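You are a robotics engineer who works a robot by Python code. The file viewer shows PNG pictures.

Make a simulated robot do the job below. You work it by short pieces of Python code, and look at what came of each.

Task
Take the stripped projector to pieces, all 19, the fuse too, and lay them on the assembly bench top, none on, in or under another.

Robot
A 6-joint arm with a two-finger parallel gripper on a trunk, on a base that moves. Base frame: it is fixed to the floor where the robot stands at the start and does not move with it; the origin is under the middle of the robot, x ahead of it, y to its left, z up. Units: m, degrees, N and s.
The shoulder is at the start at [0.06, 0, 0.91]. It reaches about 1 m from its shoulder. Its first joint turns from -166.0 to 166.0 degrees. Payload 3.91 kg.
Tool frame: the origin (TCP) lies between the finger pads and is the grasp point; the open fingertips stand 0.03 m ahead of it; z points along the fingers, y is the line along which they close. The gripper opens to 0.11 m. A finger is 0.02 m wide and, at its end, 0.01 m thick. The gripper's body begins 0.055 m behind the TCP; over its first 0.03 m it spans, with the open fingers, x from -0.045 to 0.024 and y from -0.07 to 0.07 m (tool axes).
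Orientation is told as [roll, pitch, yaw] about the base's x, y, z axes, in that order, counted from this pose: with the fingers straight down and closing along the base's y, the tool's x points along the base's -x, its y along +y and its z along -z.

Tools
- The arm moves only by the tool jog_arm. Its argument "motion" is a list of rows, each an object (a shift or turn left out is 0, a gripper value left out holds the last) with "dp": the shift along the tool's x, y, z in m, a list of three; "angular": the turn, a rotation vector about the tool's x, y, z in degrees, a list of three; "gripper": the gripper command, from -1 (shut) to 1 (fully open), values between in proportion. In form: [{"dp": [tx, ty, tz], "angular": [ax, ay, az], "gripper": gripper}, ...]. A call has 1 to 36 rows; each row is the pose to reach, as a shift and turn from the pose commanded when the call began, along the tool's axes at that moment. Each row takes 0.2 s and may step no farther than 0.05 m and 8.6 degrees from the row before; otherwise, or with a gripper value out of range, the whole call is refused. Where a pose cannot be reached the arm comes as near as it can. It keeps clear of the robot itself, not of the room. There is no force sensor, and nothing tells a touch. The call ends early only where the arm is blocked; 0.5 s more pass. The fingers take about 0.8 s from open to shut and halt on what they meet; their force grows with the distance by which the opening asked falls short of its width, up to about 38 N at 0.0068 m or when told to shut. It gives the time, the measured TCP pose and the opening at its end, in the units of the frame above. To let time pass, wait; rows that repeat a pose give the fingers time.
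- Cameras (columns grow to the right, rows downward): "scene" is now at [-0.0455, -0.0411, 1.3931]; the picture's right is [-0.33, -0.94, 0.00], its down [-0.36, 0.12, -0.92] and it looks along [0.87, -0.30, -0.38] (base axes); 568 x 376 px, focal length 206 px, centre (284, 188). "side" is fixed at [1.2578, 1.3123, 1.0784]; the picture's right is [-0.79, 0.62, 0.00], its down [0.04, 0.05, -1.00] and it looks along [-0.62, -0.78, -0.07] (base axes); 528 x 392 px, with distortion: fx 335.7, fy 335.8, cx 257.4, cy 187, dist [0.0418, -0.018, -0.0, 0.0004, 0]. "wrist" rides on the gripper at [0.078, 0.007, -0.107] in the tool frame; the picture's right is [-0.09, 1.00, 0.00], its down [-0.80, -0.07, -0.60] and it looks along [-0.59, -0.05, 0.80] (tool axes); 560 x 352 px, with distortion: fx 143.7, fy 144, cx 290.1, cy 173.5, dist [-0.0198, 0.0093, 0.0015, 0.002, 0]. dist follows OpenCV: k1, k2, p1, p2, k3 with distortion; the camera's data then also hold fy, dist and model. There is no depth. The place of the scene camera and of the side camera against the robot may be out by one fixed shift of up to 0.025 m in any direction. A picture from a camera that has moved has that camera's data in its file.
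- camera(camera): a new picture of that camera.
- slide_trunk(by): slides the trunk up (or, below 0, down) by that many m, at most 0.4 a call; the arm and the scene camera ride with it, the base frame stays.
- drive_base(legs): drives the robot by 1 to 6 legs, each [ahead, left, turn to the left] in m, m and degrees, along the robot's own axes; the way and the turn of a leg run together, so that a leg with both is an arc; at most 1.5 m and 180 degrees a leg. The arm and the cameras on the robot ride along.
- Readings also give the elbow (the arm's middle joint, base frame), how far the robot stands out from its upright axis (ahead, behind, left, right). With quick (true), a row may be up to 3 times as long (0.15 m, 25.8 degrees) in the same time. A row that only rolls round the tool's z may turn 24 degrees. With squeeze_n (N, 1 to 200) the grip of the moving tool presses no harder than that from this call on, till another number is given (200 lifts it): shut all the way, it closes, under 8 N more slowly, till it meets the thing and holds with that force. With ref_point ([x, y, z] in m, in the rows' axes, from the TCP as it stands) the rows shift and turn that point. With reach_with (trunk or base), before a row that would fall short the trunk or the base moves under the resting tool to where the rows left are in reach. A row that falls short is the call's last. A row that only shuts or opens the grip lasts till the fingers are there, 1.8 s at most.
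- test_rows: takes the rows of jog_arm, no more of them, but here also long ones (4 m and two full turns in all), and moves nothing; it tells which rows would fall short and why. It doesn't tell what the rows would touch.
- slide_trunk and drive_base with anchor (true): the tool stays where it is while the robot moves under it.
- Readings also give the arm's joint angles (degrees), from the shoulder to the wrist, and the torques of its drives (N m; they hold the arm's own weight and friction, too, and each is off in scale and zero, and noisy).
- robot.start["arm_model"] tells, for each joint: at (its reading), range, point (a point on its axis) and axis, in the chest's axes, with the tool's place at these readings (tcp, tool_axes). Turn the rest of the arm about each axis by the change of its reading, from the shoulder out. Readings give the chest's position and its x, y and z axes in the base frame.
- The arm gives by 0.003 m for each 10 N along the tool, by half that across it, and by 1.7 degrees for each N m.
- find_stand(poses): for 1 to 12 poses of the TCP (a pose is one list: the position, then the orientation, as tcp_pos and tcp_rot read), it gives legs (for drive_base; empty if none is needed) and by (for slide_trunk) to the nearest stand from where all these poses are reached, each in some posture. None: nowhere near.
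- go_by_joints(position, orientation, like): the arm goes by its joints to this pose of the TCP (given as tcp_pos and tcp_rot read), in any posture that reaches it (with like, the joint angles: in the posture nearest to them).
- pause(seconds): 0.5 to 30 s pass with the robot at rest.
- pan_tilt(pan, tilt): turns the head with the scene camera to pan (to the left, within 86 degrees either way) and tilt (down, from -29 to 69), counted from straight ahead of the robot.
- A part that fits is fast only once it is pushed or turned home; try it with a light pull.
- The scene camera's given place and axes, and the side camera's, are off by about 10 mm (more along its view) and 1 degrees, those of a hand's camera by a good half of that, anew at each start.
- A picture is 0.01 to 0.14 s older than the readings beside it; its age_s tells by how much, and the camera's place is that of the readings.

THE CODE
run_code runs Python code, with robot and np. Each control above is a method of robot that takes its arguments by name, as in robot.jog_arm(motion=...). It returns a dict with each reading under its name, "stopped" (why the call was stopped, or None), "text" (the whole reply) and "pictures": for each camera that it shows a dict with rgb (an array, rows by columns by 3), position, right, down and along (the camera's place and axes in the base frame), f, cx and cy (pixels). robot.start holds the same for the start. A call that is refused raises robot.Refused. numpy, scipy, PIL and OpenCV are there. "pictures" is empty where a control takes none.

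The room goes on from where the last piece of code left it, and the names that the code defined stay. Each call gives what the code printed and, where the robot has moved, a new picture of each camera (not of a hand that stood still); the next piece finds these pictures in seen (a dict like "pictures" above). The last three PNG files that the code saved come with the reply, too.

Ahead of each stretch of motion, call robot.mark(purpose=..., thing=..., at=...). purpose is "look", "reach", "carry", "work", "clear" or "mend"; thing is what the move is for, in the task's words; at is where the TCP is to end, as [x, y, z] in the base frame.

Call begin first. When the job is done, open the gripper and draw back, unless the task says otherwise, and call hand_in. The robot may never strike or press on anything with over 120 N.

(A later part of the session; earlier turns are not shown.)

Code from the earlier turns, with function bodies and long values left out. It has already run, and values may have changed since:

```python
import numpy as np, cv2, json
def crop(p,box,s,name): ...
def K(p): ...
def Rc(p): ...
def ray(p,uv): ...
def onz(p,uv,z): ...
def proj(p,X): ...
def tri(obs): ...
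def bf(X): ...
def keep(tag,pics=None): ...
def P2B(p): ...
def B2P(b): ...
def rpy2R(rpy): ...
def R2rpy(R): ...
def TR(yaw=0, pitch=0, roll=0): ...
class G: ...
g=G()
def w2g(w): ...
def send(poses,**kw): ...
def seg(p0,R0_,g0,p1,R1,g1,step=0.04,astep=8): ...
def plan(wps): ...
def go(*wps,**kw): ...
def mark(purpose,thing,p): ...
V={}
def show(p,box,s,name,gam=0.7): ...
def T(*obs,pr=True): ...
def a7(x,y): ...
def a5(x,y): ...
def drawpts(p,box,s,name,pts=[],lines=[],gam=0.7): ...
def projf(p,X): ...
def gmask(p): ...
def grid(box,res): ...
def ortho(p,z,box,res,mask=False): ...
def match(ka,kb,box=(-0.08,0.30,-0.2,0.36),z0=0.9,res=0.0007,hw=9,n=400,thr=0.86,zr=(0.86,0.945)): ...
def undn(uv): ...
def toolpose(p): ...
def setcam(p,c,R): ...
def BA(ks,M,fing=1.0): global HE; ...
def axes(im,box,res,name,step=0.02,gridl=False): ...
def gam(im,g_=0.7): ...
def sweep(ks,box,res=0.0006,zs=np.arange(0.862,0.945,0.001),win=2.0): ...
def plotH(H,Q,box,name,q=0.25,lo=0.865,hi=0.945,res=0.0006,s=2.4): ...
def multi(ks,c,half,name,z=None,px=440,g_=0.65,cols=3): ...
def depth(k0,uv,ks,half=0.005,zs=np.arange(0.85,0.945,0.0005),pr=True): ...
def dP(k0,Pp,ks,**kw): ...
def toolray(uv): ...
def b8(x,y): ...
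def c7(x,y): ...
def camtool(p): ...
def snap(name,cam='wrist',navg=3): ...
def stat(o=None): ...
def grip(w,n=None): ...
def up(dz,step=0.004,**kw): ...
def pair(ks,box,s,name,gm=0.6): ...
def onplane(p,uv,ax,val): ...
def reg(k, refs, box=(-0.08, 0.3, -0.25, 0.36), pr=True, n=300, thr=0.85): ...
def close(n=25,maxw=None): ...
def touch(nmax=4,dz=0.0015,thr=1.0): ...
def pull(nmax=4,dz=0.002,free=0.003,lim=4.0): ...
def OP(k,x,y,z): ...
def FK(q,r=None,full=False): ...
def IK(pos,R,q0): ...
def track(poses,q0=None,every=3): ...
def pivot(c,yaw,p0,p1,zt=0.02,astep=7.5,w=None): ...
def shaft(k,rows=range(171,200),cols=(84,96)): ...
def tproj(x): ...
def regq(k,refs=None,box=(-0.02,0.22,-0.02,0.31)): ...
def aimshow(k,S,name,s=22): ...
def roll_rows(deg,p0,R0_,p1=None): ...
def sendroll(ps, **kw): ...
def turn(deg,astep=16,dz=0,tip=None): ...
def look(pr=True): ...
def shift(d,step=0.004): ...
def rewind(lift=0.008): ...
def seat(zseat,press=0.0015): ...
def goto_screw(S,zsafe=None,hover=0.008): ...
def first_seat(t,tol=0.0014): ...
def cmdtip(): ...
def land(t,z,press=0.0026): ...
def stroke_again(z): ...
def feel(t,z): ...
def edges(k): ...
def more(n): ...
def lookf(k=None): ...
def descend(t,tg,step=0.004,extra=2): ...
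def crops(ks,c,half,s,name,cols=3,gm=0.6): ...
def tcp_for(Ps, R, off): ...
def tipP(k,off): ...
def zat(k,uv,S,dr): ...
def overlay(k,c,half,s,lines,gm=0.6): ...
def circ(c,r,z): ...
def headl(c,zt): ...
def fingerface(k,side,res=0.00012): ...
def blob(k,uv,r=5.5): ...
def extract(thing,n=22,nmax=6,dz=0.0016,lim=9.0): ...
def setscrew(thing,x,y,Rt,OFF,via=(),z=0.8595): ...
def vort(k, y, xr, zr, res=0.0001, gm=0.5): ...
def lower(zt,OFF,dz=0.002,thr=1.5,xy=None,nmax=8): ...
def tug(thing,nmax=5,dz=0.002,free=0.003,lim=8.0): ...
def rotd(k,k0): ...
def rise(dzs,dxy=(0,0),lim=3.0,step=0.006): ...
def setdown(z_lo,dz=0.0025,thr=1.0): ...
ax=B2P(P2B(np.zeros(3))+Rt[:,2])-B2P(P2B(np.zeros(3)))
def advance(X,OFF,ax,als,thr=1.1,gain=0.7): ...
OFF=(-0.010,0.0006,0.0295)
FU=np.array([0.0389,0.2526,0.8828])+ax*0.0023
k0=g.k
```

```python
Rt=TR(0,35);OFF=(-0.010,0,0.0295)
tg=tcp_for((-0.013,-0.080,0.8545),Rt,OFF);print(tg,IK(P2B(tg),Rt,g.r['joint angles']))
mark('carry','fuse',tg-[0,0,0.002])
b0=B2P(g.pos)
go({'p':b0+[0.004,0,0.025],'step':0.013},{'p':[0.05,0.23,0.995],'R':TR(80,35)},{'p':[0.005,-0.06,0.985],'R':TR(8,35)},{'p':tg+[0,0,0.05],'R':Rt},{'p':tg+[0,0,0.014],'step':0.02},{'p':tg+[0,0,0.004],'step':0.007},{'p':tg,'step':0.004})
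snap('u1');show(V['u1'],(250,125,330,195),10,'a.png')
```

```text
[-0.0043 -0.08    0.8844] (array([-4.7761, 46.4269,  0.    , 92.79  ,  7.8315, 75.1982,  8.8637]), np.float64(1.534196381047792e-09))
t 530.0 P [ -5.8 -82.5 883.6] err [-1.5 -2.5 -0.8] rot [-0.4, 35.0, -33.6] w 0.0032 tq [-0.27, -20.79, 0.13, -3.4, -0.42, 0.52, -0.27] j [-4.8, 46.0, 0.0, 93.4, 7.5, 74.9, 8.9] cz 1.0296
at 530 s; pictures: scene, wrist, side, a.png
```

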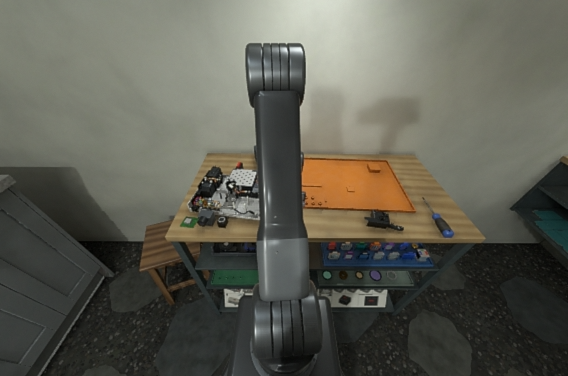

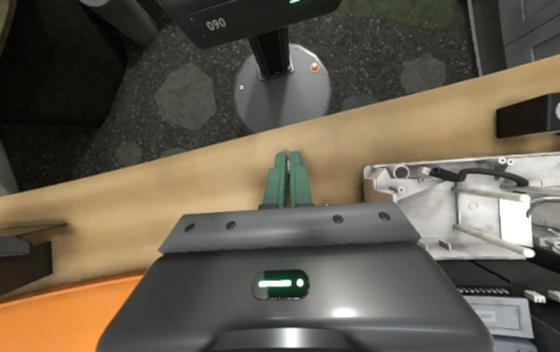

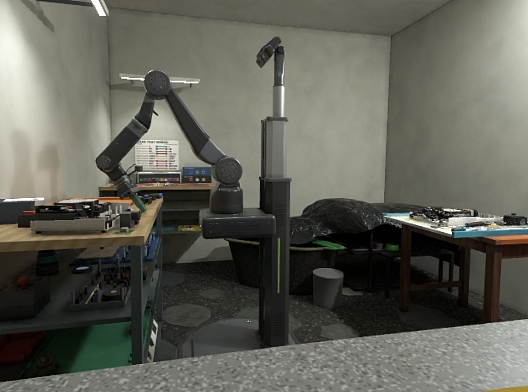

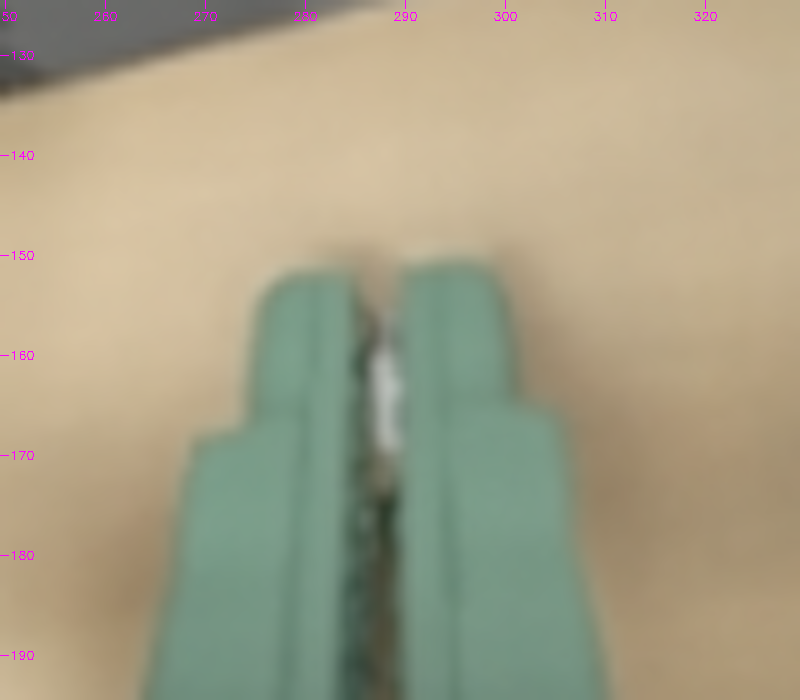

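```python
print(setdown(0.878,dz=0.001,thr=0.6))
mark('clear','fuse',B2P(g.pos)+[0,0,0.06])
grip(0.009,200)
snap('u2')
pair(['u1','u2'],(260,135,320,190),10,'a.png')
```

```text
t 530.5 P [ -5.5 -81.6 883.1] err [-1.2 -1.6 -0.3] rot [-0.4, 35.0, -33.6] w 0.0032 tq [-0.4, -20.42, -0.44, -3.58, -0.34, 0.56, -0.3] j [-4.8, 46.3, 0.0, 93.3, 7.5, 74.8, 8.9] cz 1.0296
t 531.5 P [ -5.6 -80.9 881.1] err [-1.3 -0.9 -1.3] rot [-0.3, 34.9, -33.5] w 0.0032 tq [-0.79, -19.11, -0.1, -3.54, -0.33, 0.35, -0.26] j [-4.9, 46.3, 0.0, 93.3, 7.6, 74.7, 9.0] cz 1.0296
True
t 532.5 P [ -5.4 -81.9 881.6] err [-1.1 -1.9 -0.8] rot [0.0, 35.1, -33.6] w 0.0087 tq [-0.54, -21.13, -0.22, -3.38, -0.42, 0.62, -0.25] j [-4.7, 46.4, 0.0, 93.3, 7.9, 74.7, 8.8] cz 1.0296
at 533 s; pictures: scene, wrist, side, a.png
```

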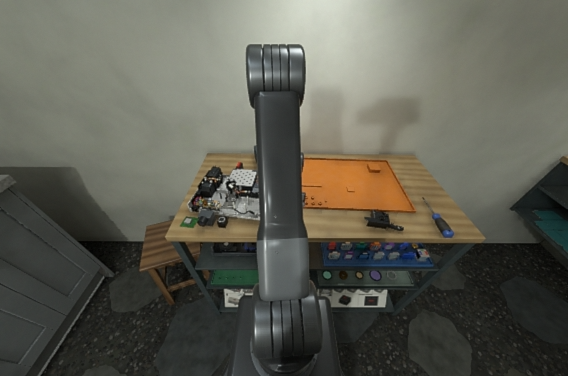

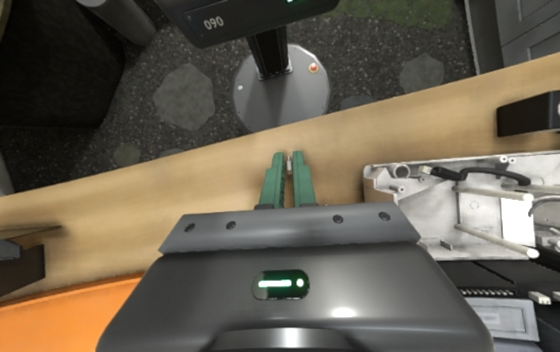

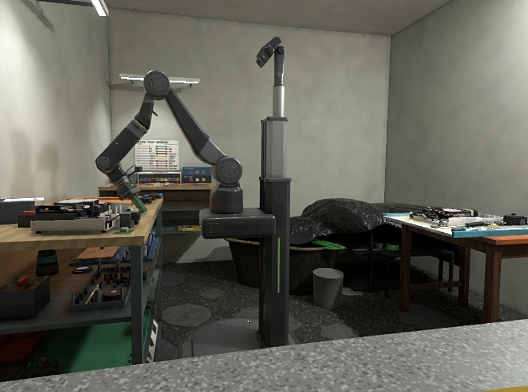

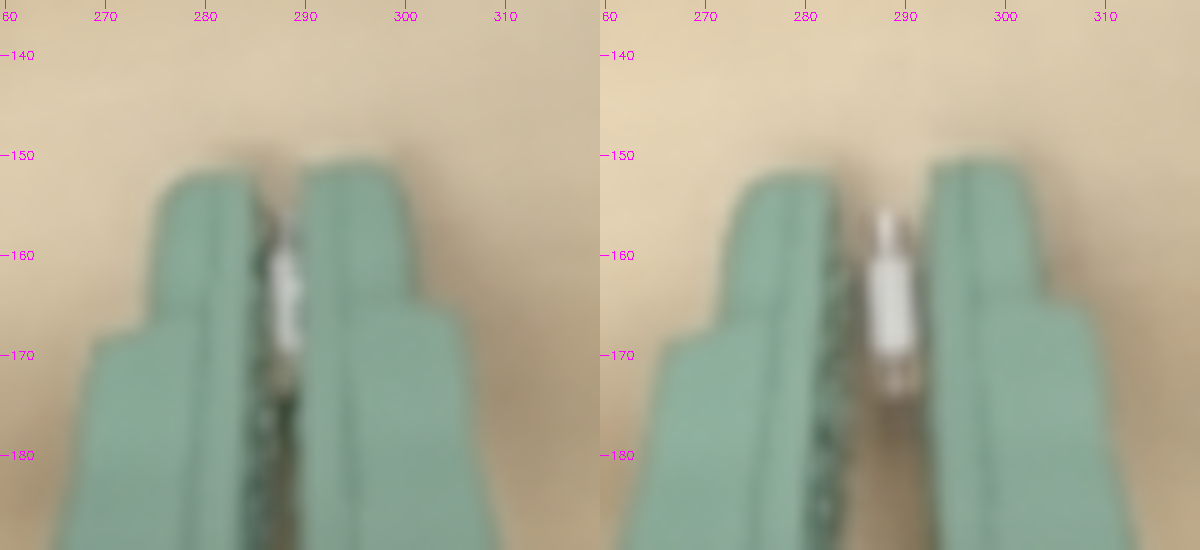

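```python
b0=B2P(g.pos)
go({'p':b0+[0,0,0.008],'step':0.004},{'p':b0+[0,0,0.04],'step':0.016,'w':0.02})
snap('u3');show(V['u3'],(240,125,340,205),7,'c.png')
multi(['w4','w5','w2','e63','f1','t148'],(0.140,0.115,0.929),(0.09,0.10),'a.png',g_=0.55)
crops(['t148','t147','t141','w5','st','t115'],(0.135,0.125,0.91),110,2,'b.png',gm=0.5)
```

```text
t 533.7 P [ -6.8 -81.2 923.2] err [-2.5 -1.2  0.8] rot [0.0, 35.1, -33.6] w 0.0195 tq [-0.41, -19.18, -0.36, -4.35, -0.4, 0.72, -0.27] j [-4.7, 41.7, 0.0, 92.8, 7.7, 79.9, 9.6] cz 1.0296
Traceback (most recent call last):
  File "code152", line 5, in <module>
    crops(['t148','t147','t141','w5','st','t115'],(0.135,0.125,0.91),110,2,'b.png',gm=0.5)
    ~~~~~^^^^^^^^^^^^^^^^^^^^^^^^^^^^^^^^^^^^^^^^^^^^^^^^^^^^^^^^^^^^^^^^^^^^^^^^^^^^^^^^^
  File "code103", line 6, in crops
    im=cv2.resize(im,None,fx=s,fy=s,interpolation=cv2.INTER_LANCZOS4);im=(np.clip(im,0,1)**gm*255).astype(np.uint8).copy()
cv2.error: OpenCV(4.12.0) /io/opencv/modules/imgproc/src/resize.cpp:4208: error: (-215:Assertion failed) !ssize.empty() in function 'resize'
at 534 s; pictures: scene, wrist, side, c.png, a.png
```

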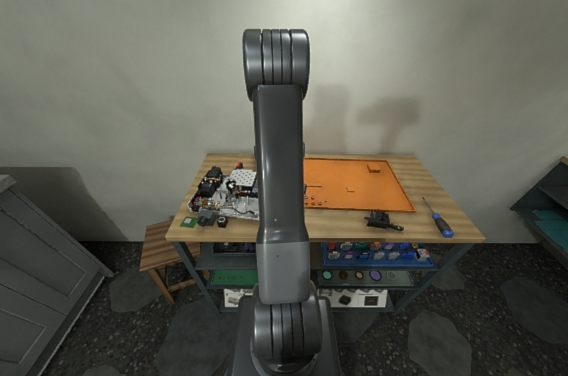

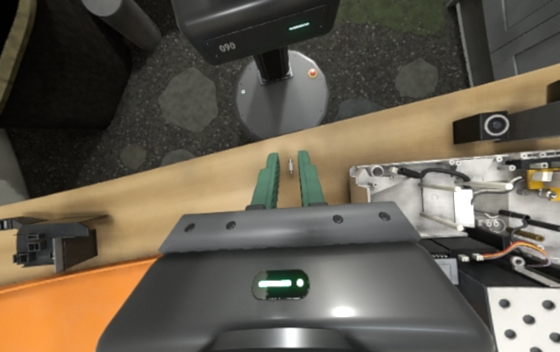

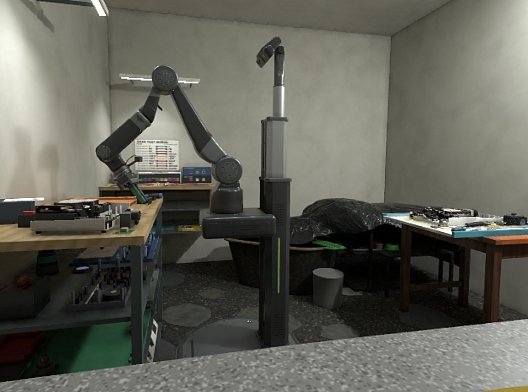

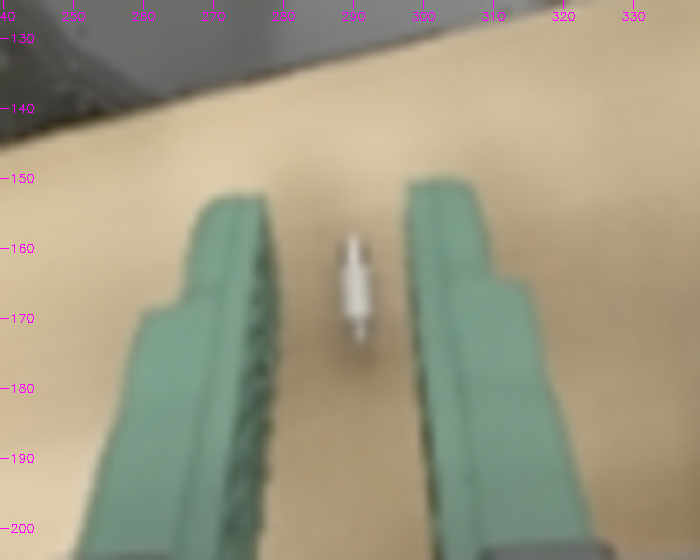

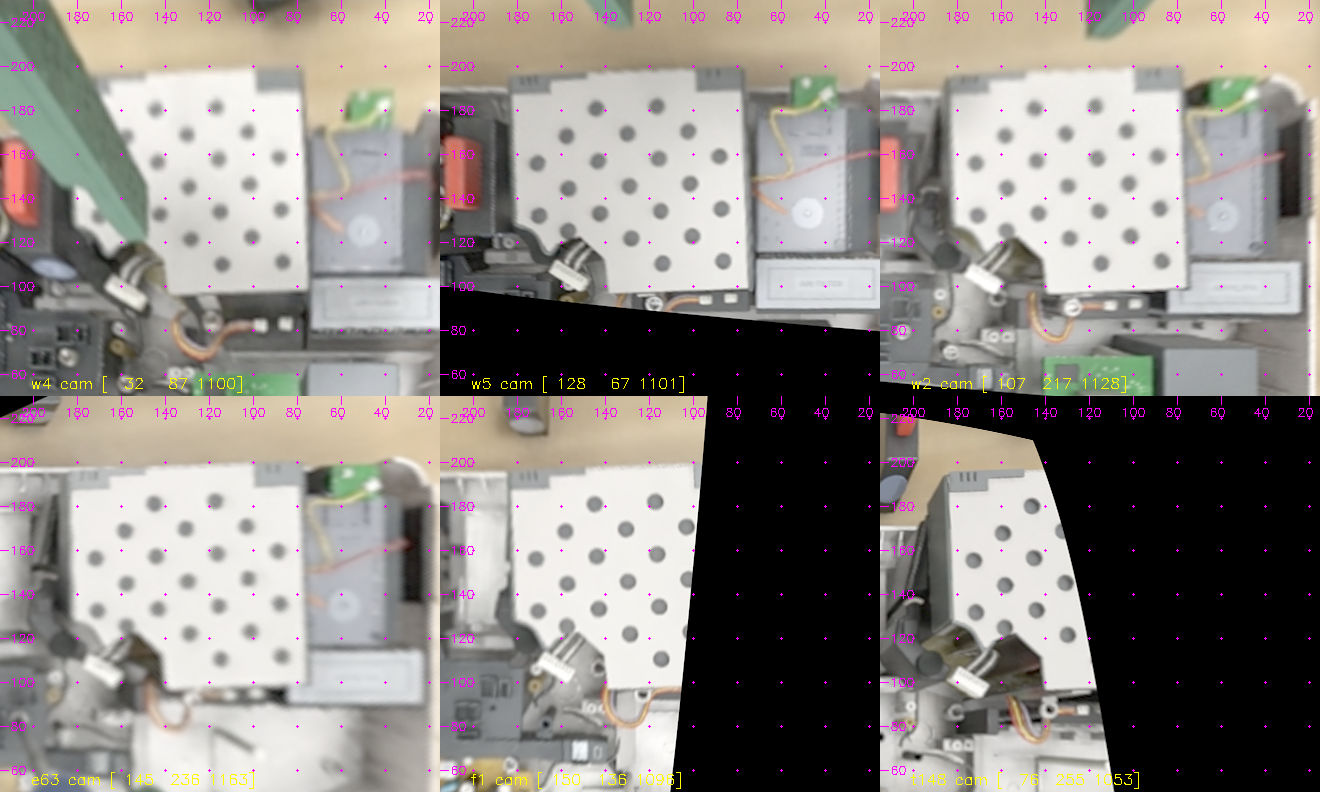

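```python
L=[]
for k,p in V.items():
    if 'tcp' not in p: continue
    c_=B2P(p['position']);uv=projf(p,P2B(np.array([0.198,0.128,0.92])))
    if c_[0]>0.16 and 10<uv[0]<550 and 5<uv[1]<205: L.append((k,np.round(uv).astype(int).tolist(),np.round(c_*1000).astype(int).tolist()))
print(L)
ks=[l[0] for l in L]
ks=sorted(ks,key=lambda k:-B2P(V[k]['position'])[0])[:3]
multi(ks+['t41','f1','w5'],(0.19,0.128,0.929),(0.03,0.06),'a.png',g_=0.55)
show(V['t148'],(30,0,260,130),5,'b.png',0.5)
show(V['st'],(310,90,530,230),5,'c.png',0.5)
```

```text
[('l5', [186, 92], [192, 198, 1027]), ('l6', [224, 84], [191, 198, 1094]), ('t41', [307, 43], [167, 144, 1182]), ('t45', [307, 43], [164, 142, 1183]), ('t49', [307, 46], [166, 145, 1186]), ('t53', [306, 44], [166, 144, 1185]), ('t56', [306, 43], [165, 141, 1183]), ('t59', [307, 43], [165, 144, 1183]), ('t62', [306, 43], [166, 142, 1184]), ('t63', [345, 143], [185, 293, 1185]), ('t64', [347, 145], [184, 295, 1178]), ('t66', [360, 112], [208, 264, 1177]), ('t67', [346, 145], [185, 296, 1182]), ('t68', [346, 145], [184, 295, 1179]), ('t69', [359, 112], [208, 263, 1178]), ('t70', [346, 144], [184, 297, 1183]), ('t71', [346, 145], [185, 296, 1180]), ('t72', [359, 113], [207, 262, 1178]), ('t73', [346, 144], [184, 296, 1182]), ('t74', [346, 145], [184, 295, 1181]), ('t75', [345, 144], [185, 295, 1181]), ('t76', [346, 145], [184, 296, 1180]), ('t77', [345, 145], [185, 296, 1182]), ('t78', [346, 146], [184, 297, 1179]), ('t79', [346, 144], [184, 297, 1181]), ('t80', [346, 146], [186, 297, 1179]), ('t82', [359, 114], [209, 264, 1178]), ('t83', [346, 144], [186, 297, 1184]), ('t84', [347, 146], [185, 297, 1179]), ('t85', [359, 114], [209, 265, 1178]), ('t86', [335, 151], [214, 295, 1182]), ('t87', [335, 153], [216, 294, 1176]), ('t88', [351, 127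], [241, 262, 1175]), ('t89', [334, 152], [216, 295, 1181]), ('t90', [335, 153], [216, 296, 1177]), ('t91', [350, 127], [241, 262, 1176]), ('t92', [335, 152], [216, 295, 1180]), ('t93', [335, 153], [215, 296, 1177]), ('t94', [350, 126], [241, 262, 1177]), ('t95', [335, 151], [215, 295, 1181]), ('t96', [335, 153], [216, 296, 1178]), ('t97', [350, 127], [239, 262, 1178])]
at 534 s; pictures: a.png, b.png, c.png
```

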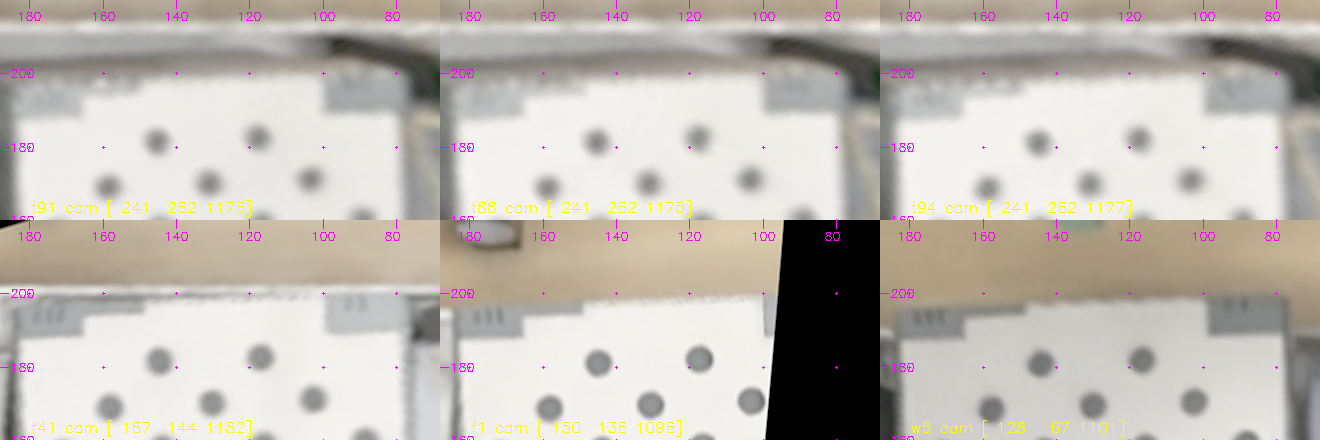

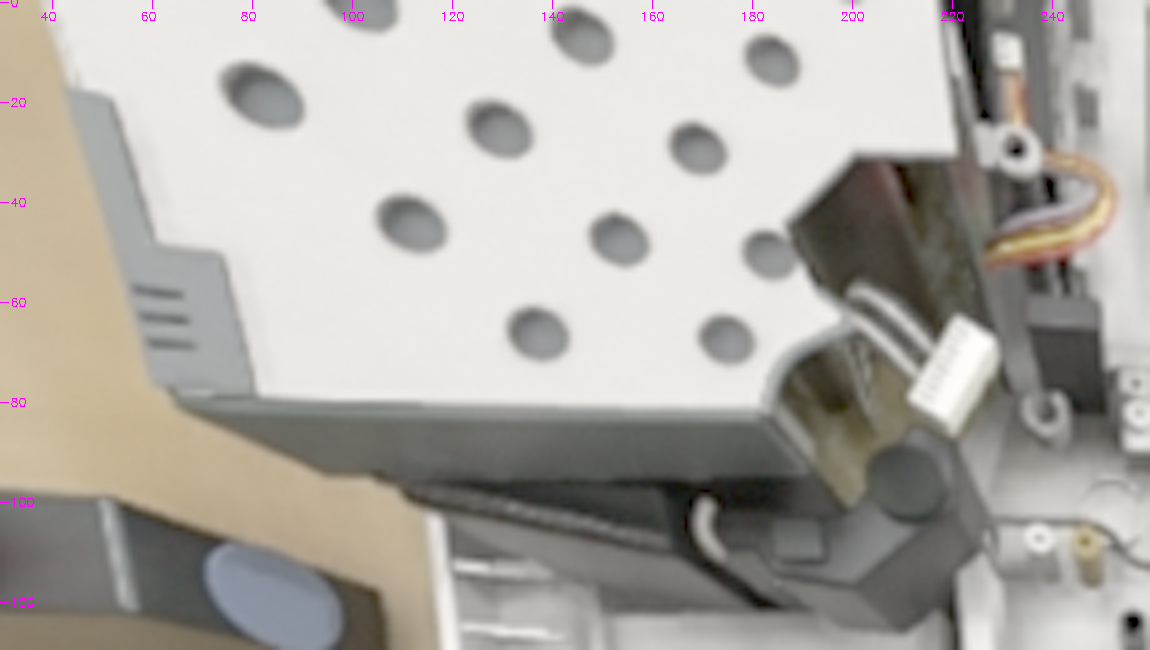

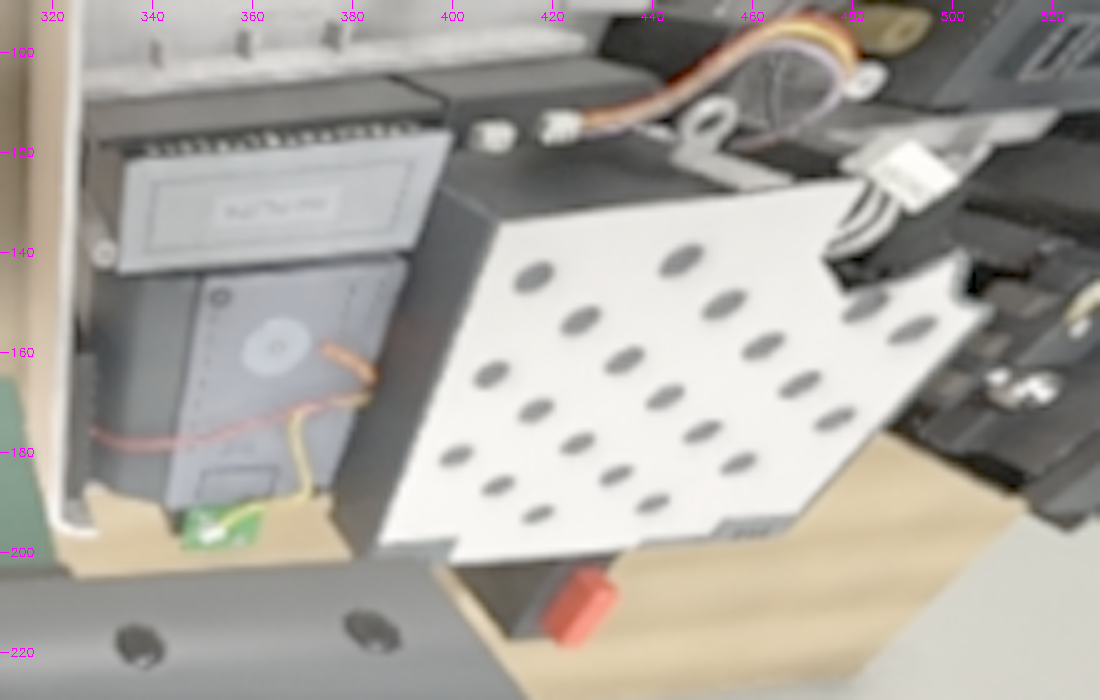

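```python
Rt=TR(91.8);tg=np.array([0.1476,0.1375,0.9475])
mark('reach','power supply',tg)
go({'p':[0.02,-0.04,0.985],'R':TR(20,22),'w':0.05},{'p':tg+[-0.01,-0.01,0.05],'R':TR(86,1),'w':0.11},{'p':tg+[0.001,0.002,0.032],'R':Rt},{'p':tg+[0.001,0.002,0.019],'step':0.01})
t=lookf()
multi([g.k],(0.148,0.13,0.929),(0.075,0.06),'a.png',g_=0.55,px=700,cols=1)
```

```text
t 537.6 P [147.6 137.6 964.6] err [-1.  -1.9 -1.9] rot [-0.1, 0.1, 58.0] w 0.1097 tq [0.06, -23.67, -0.03, -6.46, -0.77, 0.02, -0.3] j [-25.8, 44.0, 0.0, 72.0, -0.2, 63.9, -57.3] cz 1.0304
   t157 tcp [149.6 138.1 964.7] cmd [148.6 139.5 966.5]
at 538 s; pictures: scene, wrist, side, a.png
```

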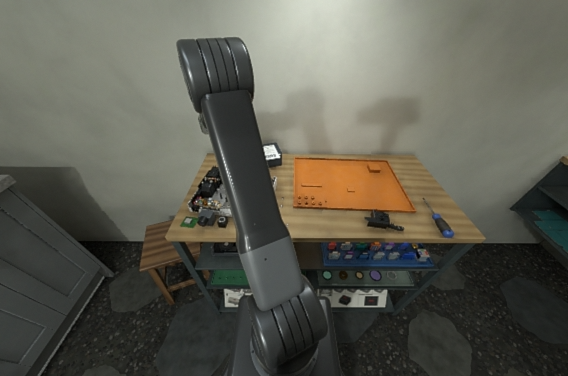

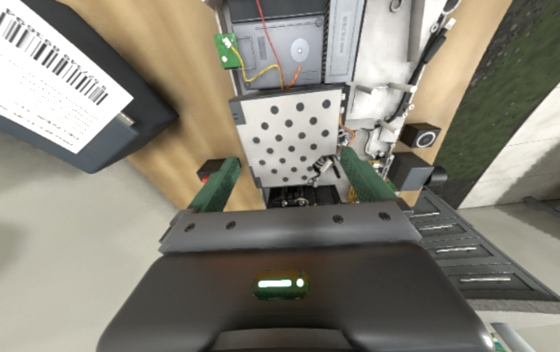

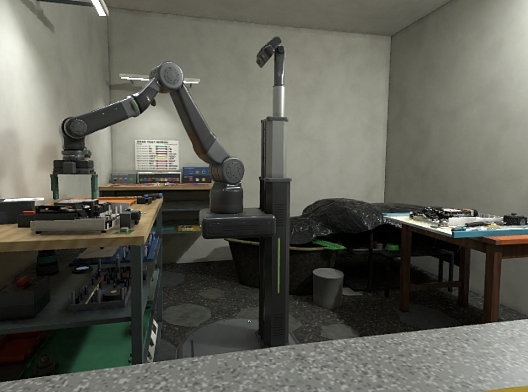

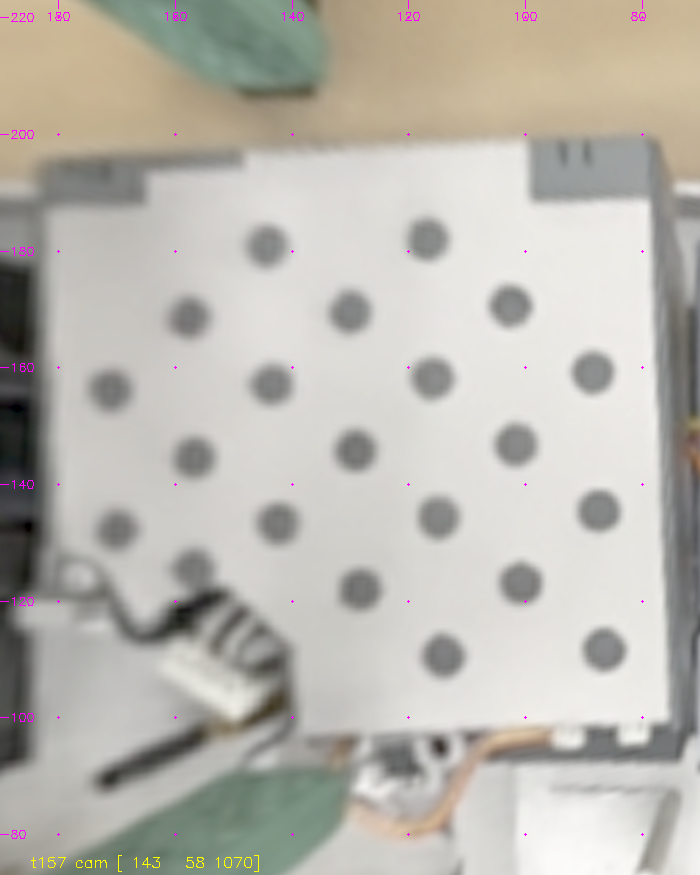

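```python
stat()
OFF=(0,0,0.030);X=np.array([0.1475,0.1375,0.9178]);axd=np.array([0,0,-1.0])
shift([-0.0018,0,-0.002]);lookf()
print(advance(X,OFF,axd,[-0.008,0.0]))
show(V[g.k],(200,70,400,215),5,'a.png',0.6)
```

```text
t 537.6 P [147.6 137.6 964.6] err [-1.  -1.9 -1.9] rot [-0.1, 0.1, 58.0] w 0.1097 tq [0.06, -23.67, -0.03, -6.46, -0.77, 0.02, -0.3] j [-25.8, 44.0, 0.0, 72.0, -0.2, 63.9, -57.3] cz 1.0304
t 538.3 P [147.  138.9 964.1] err [ 0.2 -0.6 -0.4] rot [-0.1, 0.1, 58.0] w 0.1097 tq [-0.27, -23.48, -0.24, -6.91, -0.77, 0.03, -0.28] j [-25.9, 43.9, 0.0, 72.5, -0.3, 63.6, -57.2] cz 1.0304
   t158 tcp [147.4 138.4 963.9] cmd [146.8 139.5 964.5]
t 539.2 P [145.2 137.2 955.9] err [-1.6 -1.7 -0.5] rot [-0.1, 0.1, 58.0] w 0.1097 tq [-0.9, -23.4, -0.05, -6.67, -0.79, -0.07, -0.22] j [-25.9, 44.3, 0.0, 73.1, -0.2, 62.5, -57.2] cz 1.0304
   t159 tcp [146.5 137.3 956.2] cmd [146.8 138.9 956.4]
   lat [-0.9 -0.3  0. ] along -8.4
t 540.2 P [146.8 138.6 947.7] err [-0.6 -0.5 -0.4] rot [-0.1, 0.1, 58.0] w 0.1097 tq [-0.41, -23.0, 0.04, -6.72, -0.75, -0.04, -0.29] j [-25.9, 45.2, 0.0, 73.3, -0.3, 61.5, -57.2] cz 1.0304
   t160 tcp [147.6 137.9 946.5] cmd [147.4 139.1 948.1]
   lat [0.1 0.4 0. ] along 1.3
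True
at 540 s; pictures: scene, wrist, side, a.png
```

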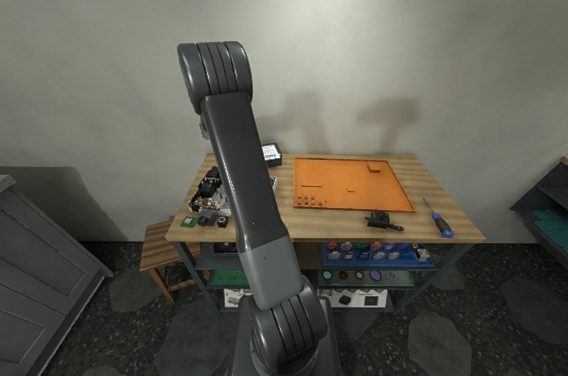

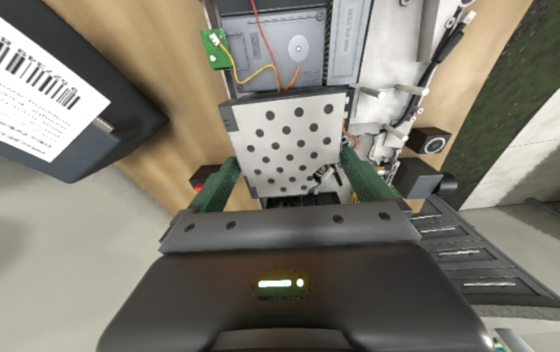

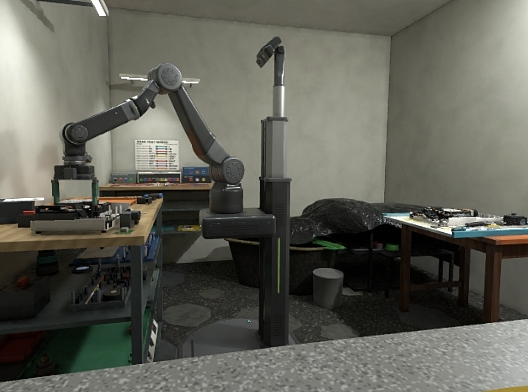

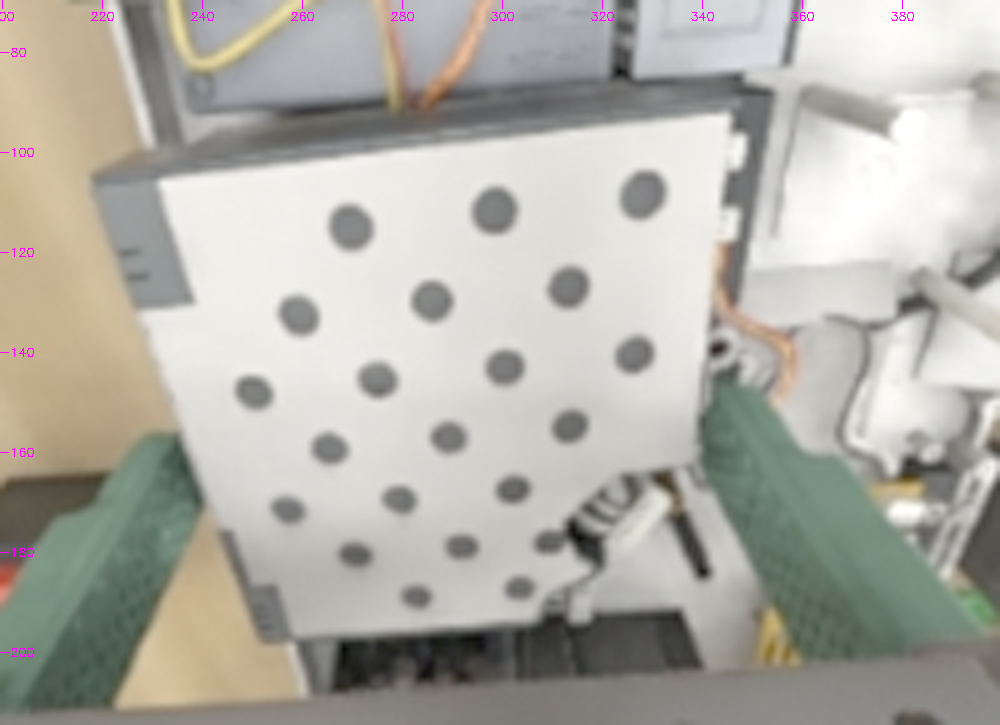

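```python
close(38,0.105)
t=lookf();k0=g.k
print(tug('power supply',nmax=6,lim=10))
t=lookf()
pair([k0,g.k],(200,20,400,215),3.4,'a.png',0.6)
```

```text
t 541.8 P [146.8 138.5 948. ] err [-0.6 -0.7 -0.1] rot [0.0, 0.0, 58.0] w 0.1002 tq [-0.39, -23.51, -0.25, -6.57, -0.89, -0.08, -0.17] j [-25.8, 45.2, 0.0, 73.2, 0.0, 61.6, -57.4] cz 1.0304
   t161 tcp [147.9 137.8 946.8] cmd [147.4 139.1 948.1]
t 542.2 P [146.8 138.5 948. ] err [-0.6 -0.7 -2.1] rot [0.0, 0.0, 58.0] w 0.1002 tq [-0.6, -26.69, -0.1, -7.89, -1.19, 0.24, -0.19] j [-25.8, 45.2, 0.0, 73.2, 0.0, 61.6, -57.4] cz 1.0303
t 542.9 P [146.5 138.4 950.6] err [-0.9 -0.8 -1.5] rot [0.1, 0.2, 58.0] w 0.1002 tq [-0.33, -23.53, -0.13, -7.1, -0.78, 0.04, -0.3] j [-25.8, 44.9, 0.0, 73.0, 0.0, 62.1, -57.4] cz 1.0304
t 543.4 P [145.6 138.1 953.3] err [-1.8 -1.  -0.8] rot [0.1, 0.2, 58.0] w 0.1002 tq [-0.78, -23.6, -0.25, -6.97, -0.88, 0.09, -0.21] j [-25.8, 44.7, 0.0, 72.9, 0.0, 62.4, -57.4] cz 1.0304
True
   t162 tcp [147.9 137.7 947.4] cmd [147.4 139.1 954.1]
at 543 s; pictures: scene, wrist, side, a.png
```

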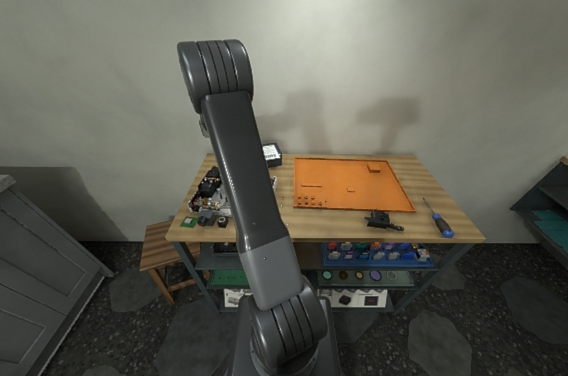

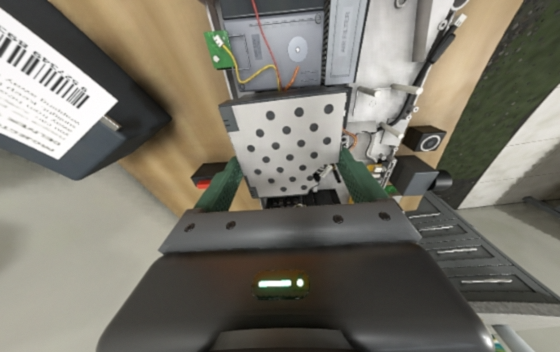

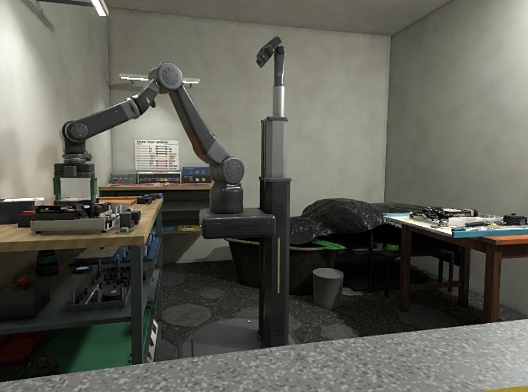

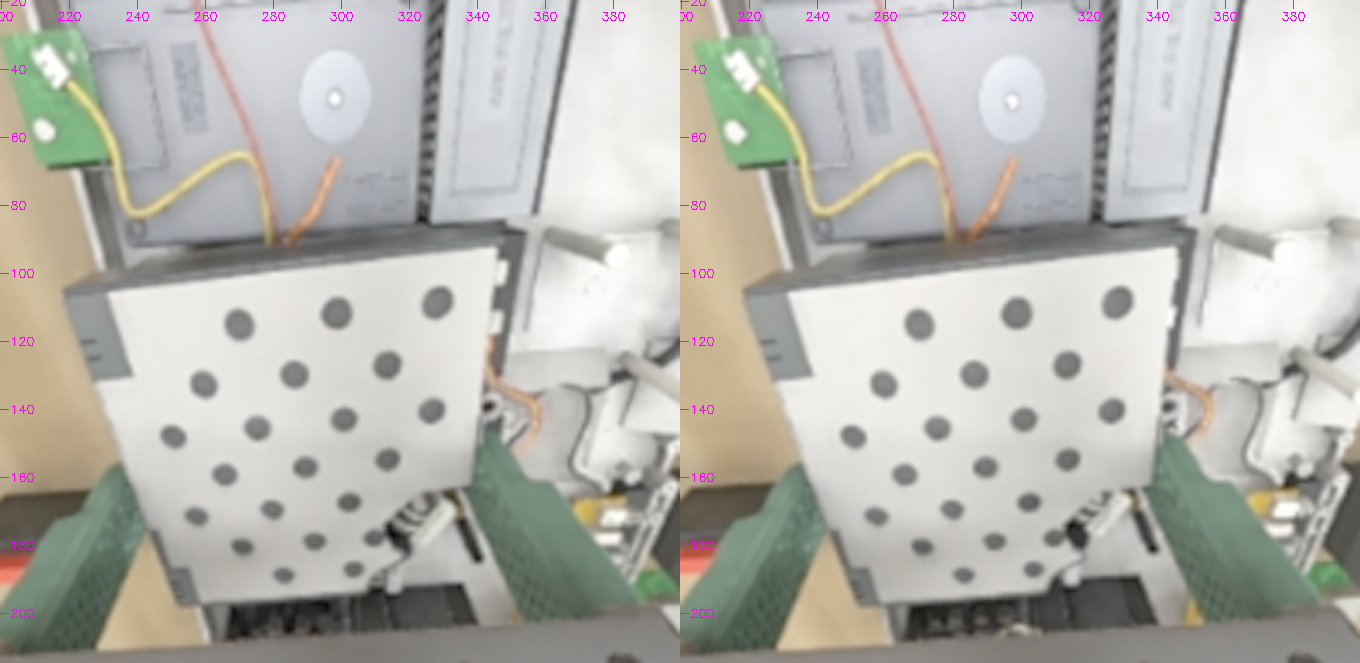

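```python
mark('carry','shield',(0.03,-0.18,0.91))
print(rise([0.008,0.012,0.015,0.015],step=0.008))
snap('h1');q=snap('q2','side',6);show(q,(30,160,130,235),10,'b.png')
show(V['h1'],(200,20,400,215),4.5,'a.png',0.6)
```

```text
t 544.0 P [146.  139.  961.6] err [-1.4 -0.1 -0.5] rot [0.1, 0.2, 58.0] w 0.1002 tq [-0.24, -23.56, -0.03, -7.32, -0.82, 0.05, -0.27] j [-25.8, 44.1, 0.0, 72.5, 0.0, 63.4, -57.4] cz 1.0304
t 544.6 P [146.1 138.8 974.2] err [-1.3 -0.4  0.1] rot [0.1, 0.2, 58.0] w 0.1002 tq [-0.22, -22.9, 0.01, -7.64, -0.79, 0.06, -0.3] j [-25.8, 43.2, 0.0, 71.9, 0.0, 64.9, -57.4] cz 1.0304
t 545.4 P [146.6 137.1 988.1] err [-0.8 -2.  -1. ] rot [0.1, 0.2, 58.0] w 0.1002 tq [-0.42, -22.67, -0.33, -7.66, -0.86, 0.11, -0.25] j [-25.7, 42.2, 0.0, 70.8, 0.0, 67.0, -57.5] cz 1.0304
t 546.2 P [ 146.   138.2 1005.4] err [-1.4 -0.9  1.3] rot [0.1, 0.2, 58.0] w 0.1002 tq [-0.82, -23.26, -0.21, -7.22, -0.85, 0.01, -0.21] j [-25.8, 41.1, 0.0, 70.1, 0.0, 68.9, -57.4] cz 1.0304
True
at 546 s; pictures: scene, wrist, side, b.png, a.png
```

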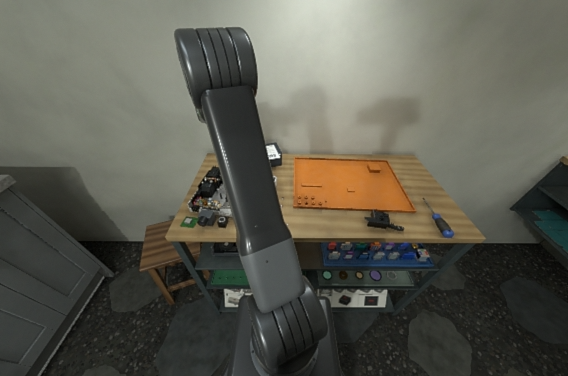

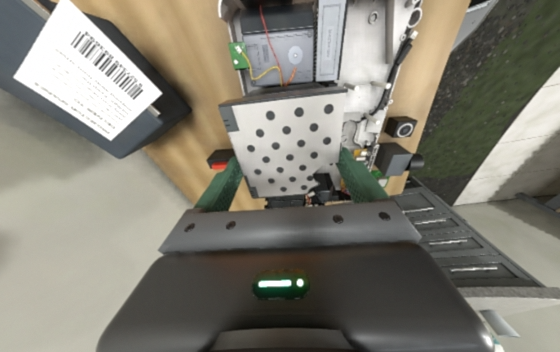

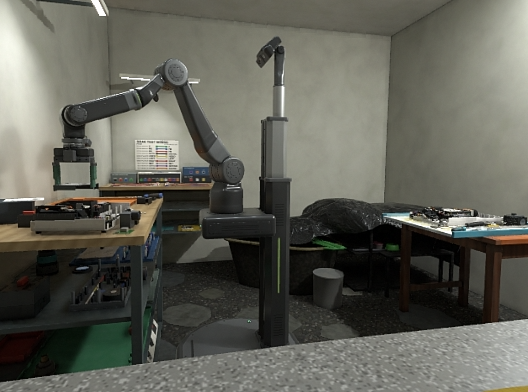

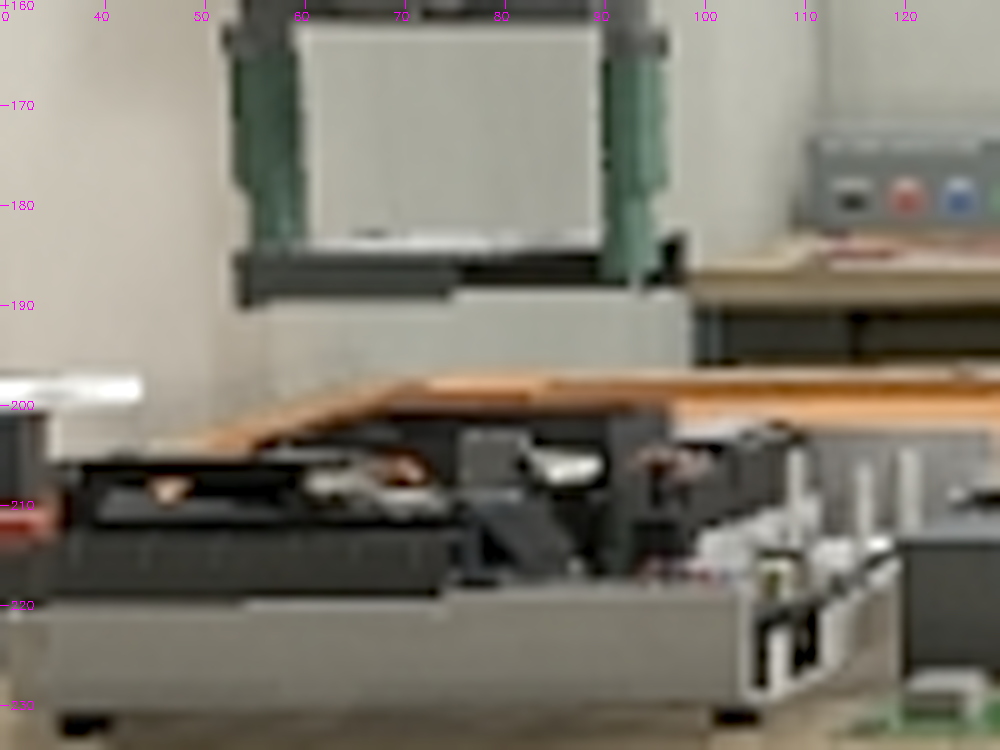

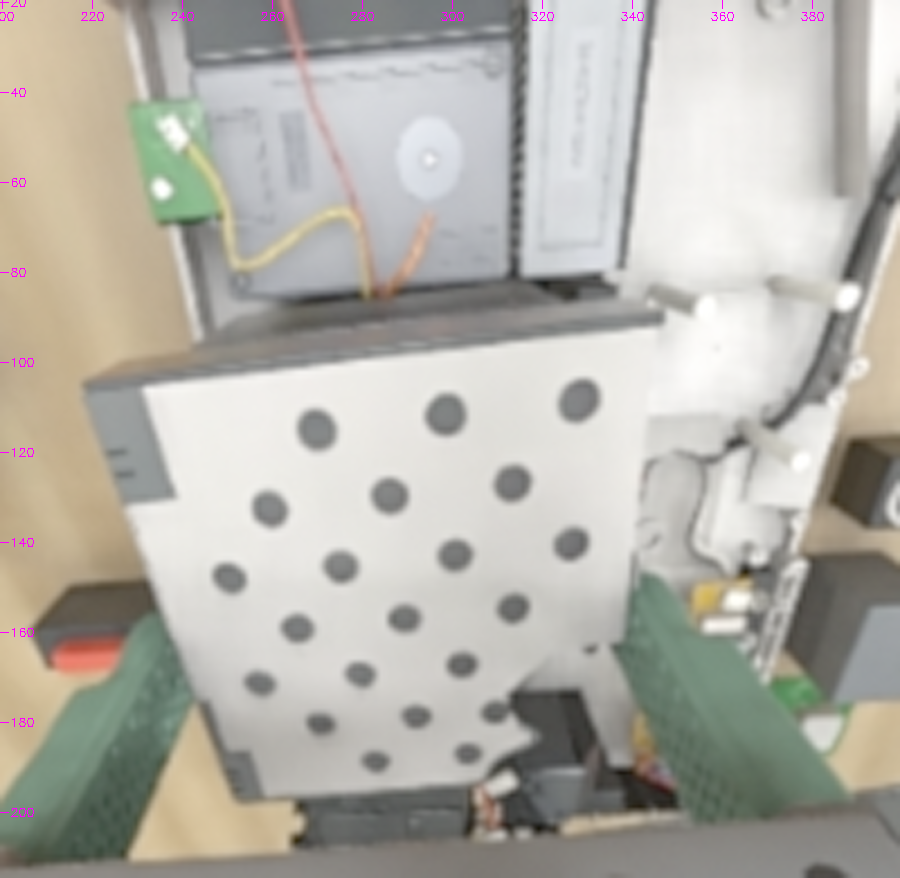

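```python
tg=np.array([0.291,0.282,0.899]);Rt=TR(6)
print(IK(P2B(tg),Rt,g.r['joint angles']),IK(P2B(tg+[0,0,0.09]),Rt,g.r['joint angles']))
mark('carry','shield',tg-[0,0,0.009])
go({'p':[0.275,0.275,0.995],'R':TR(10)},{'p':tg+[0,0,0.055],'R':Rt},{'p':tg+[0,0,0.025],'step':0.02})
snap('h2');q=snap('q2','side',6);show(q,(0,160,100,240),10,'b.png')
show(V['h2'],(170,20,410,215),4,'a.png',0.6)
```

```text
(array([-28.5795,  76.6356,   0.    ,  17.3171,  -0.0084,  86.0593,  31.0264]), np.float64(2.220446049250313e-13)) (array([-28.5814,  73.8386,   0.    ,   8.9438,  -0.0072,  97.2298,  31.0256]), np.float64(6.661338147750939e-13))
t 549.6 P [289.9 280.7 925. ] err [-1.1 -1.3  1. ] rot [0.0, -0.1, -27.4] w 0.1002 tq [-1.43, -32.43, -0.25, -8.96, -0.74, -0.11, -0.24] j [-28.6, 74.1, 0.0, 18.1, -0.1, 87.5, 30.8] cz 1.0299
at 550 s; pictures: scene, wrist, side, b.png, a.png
```

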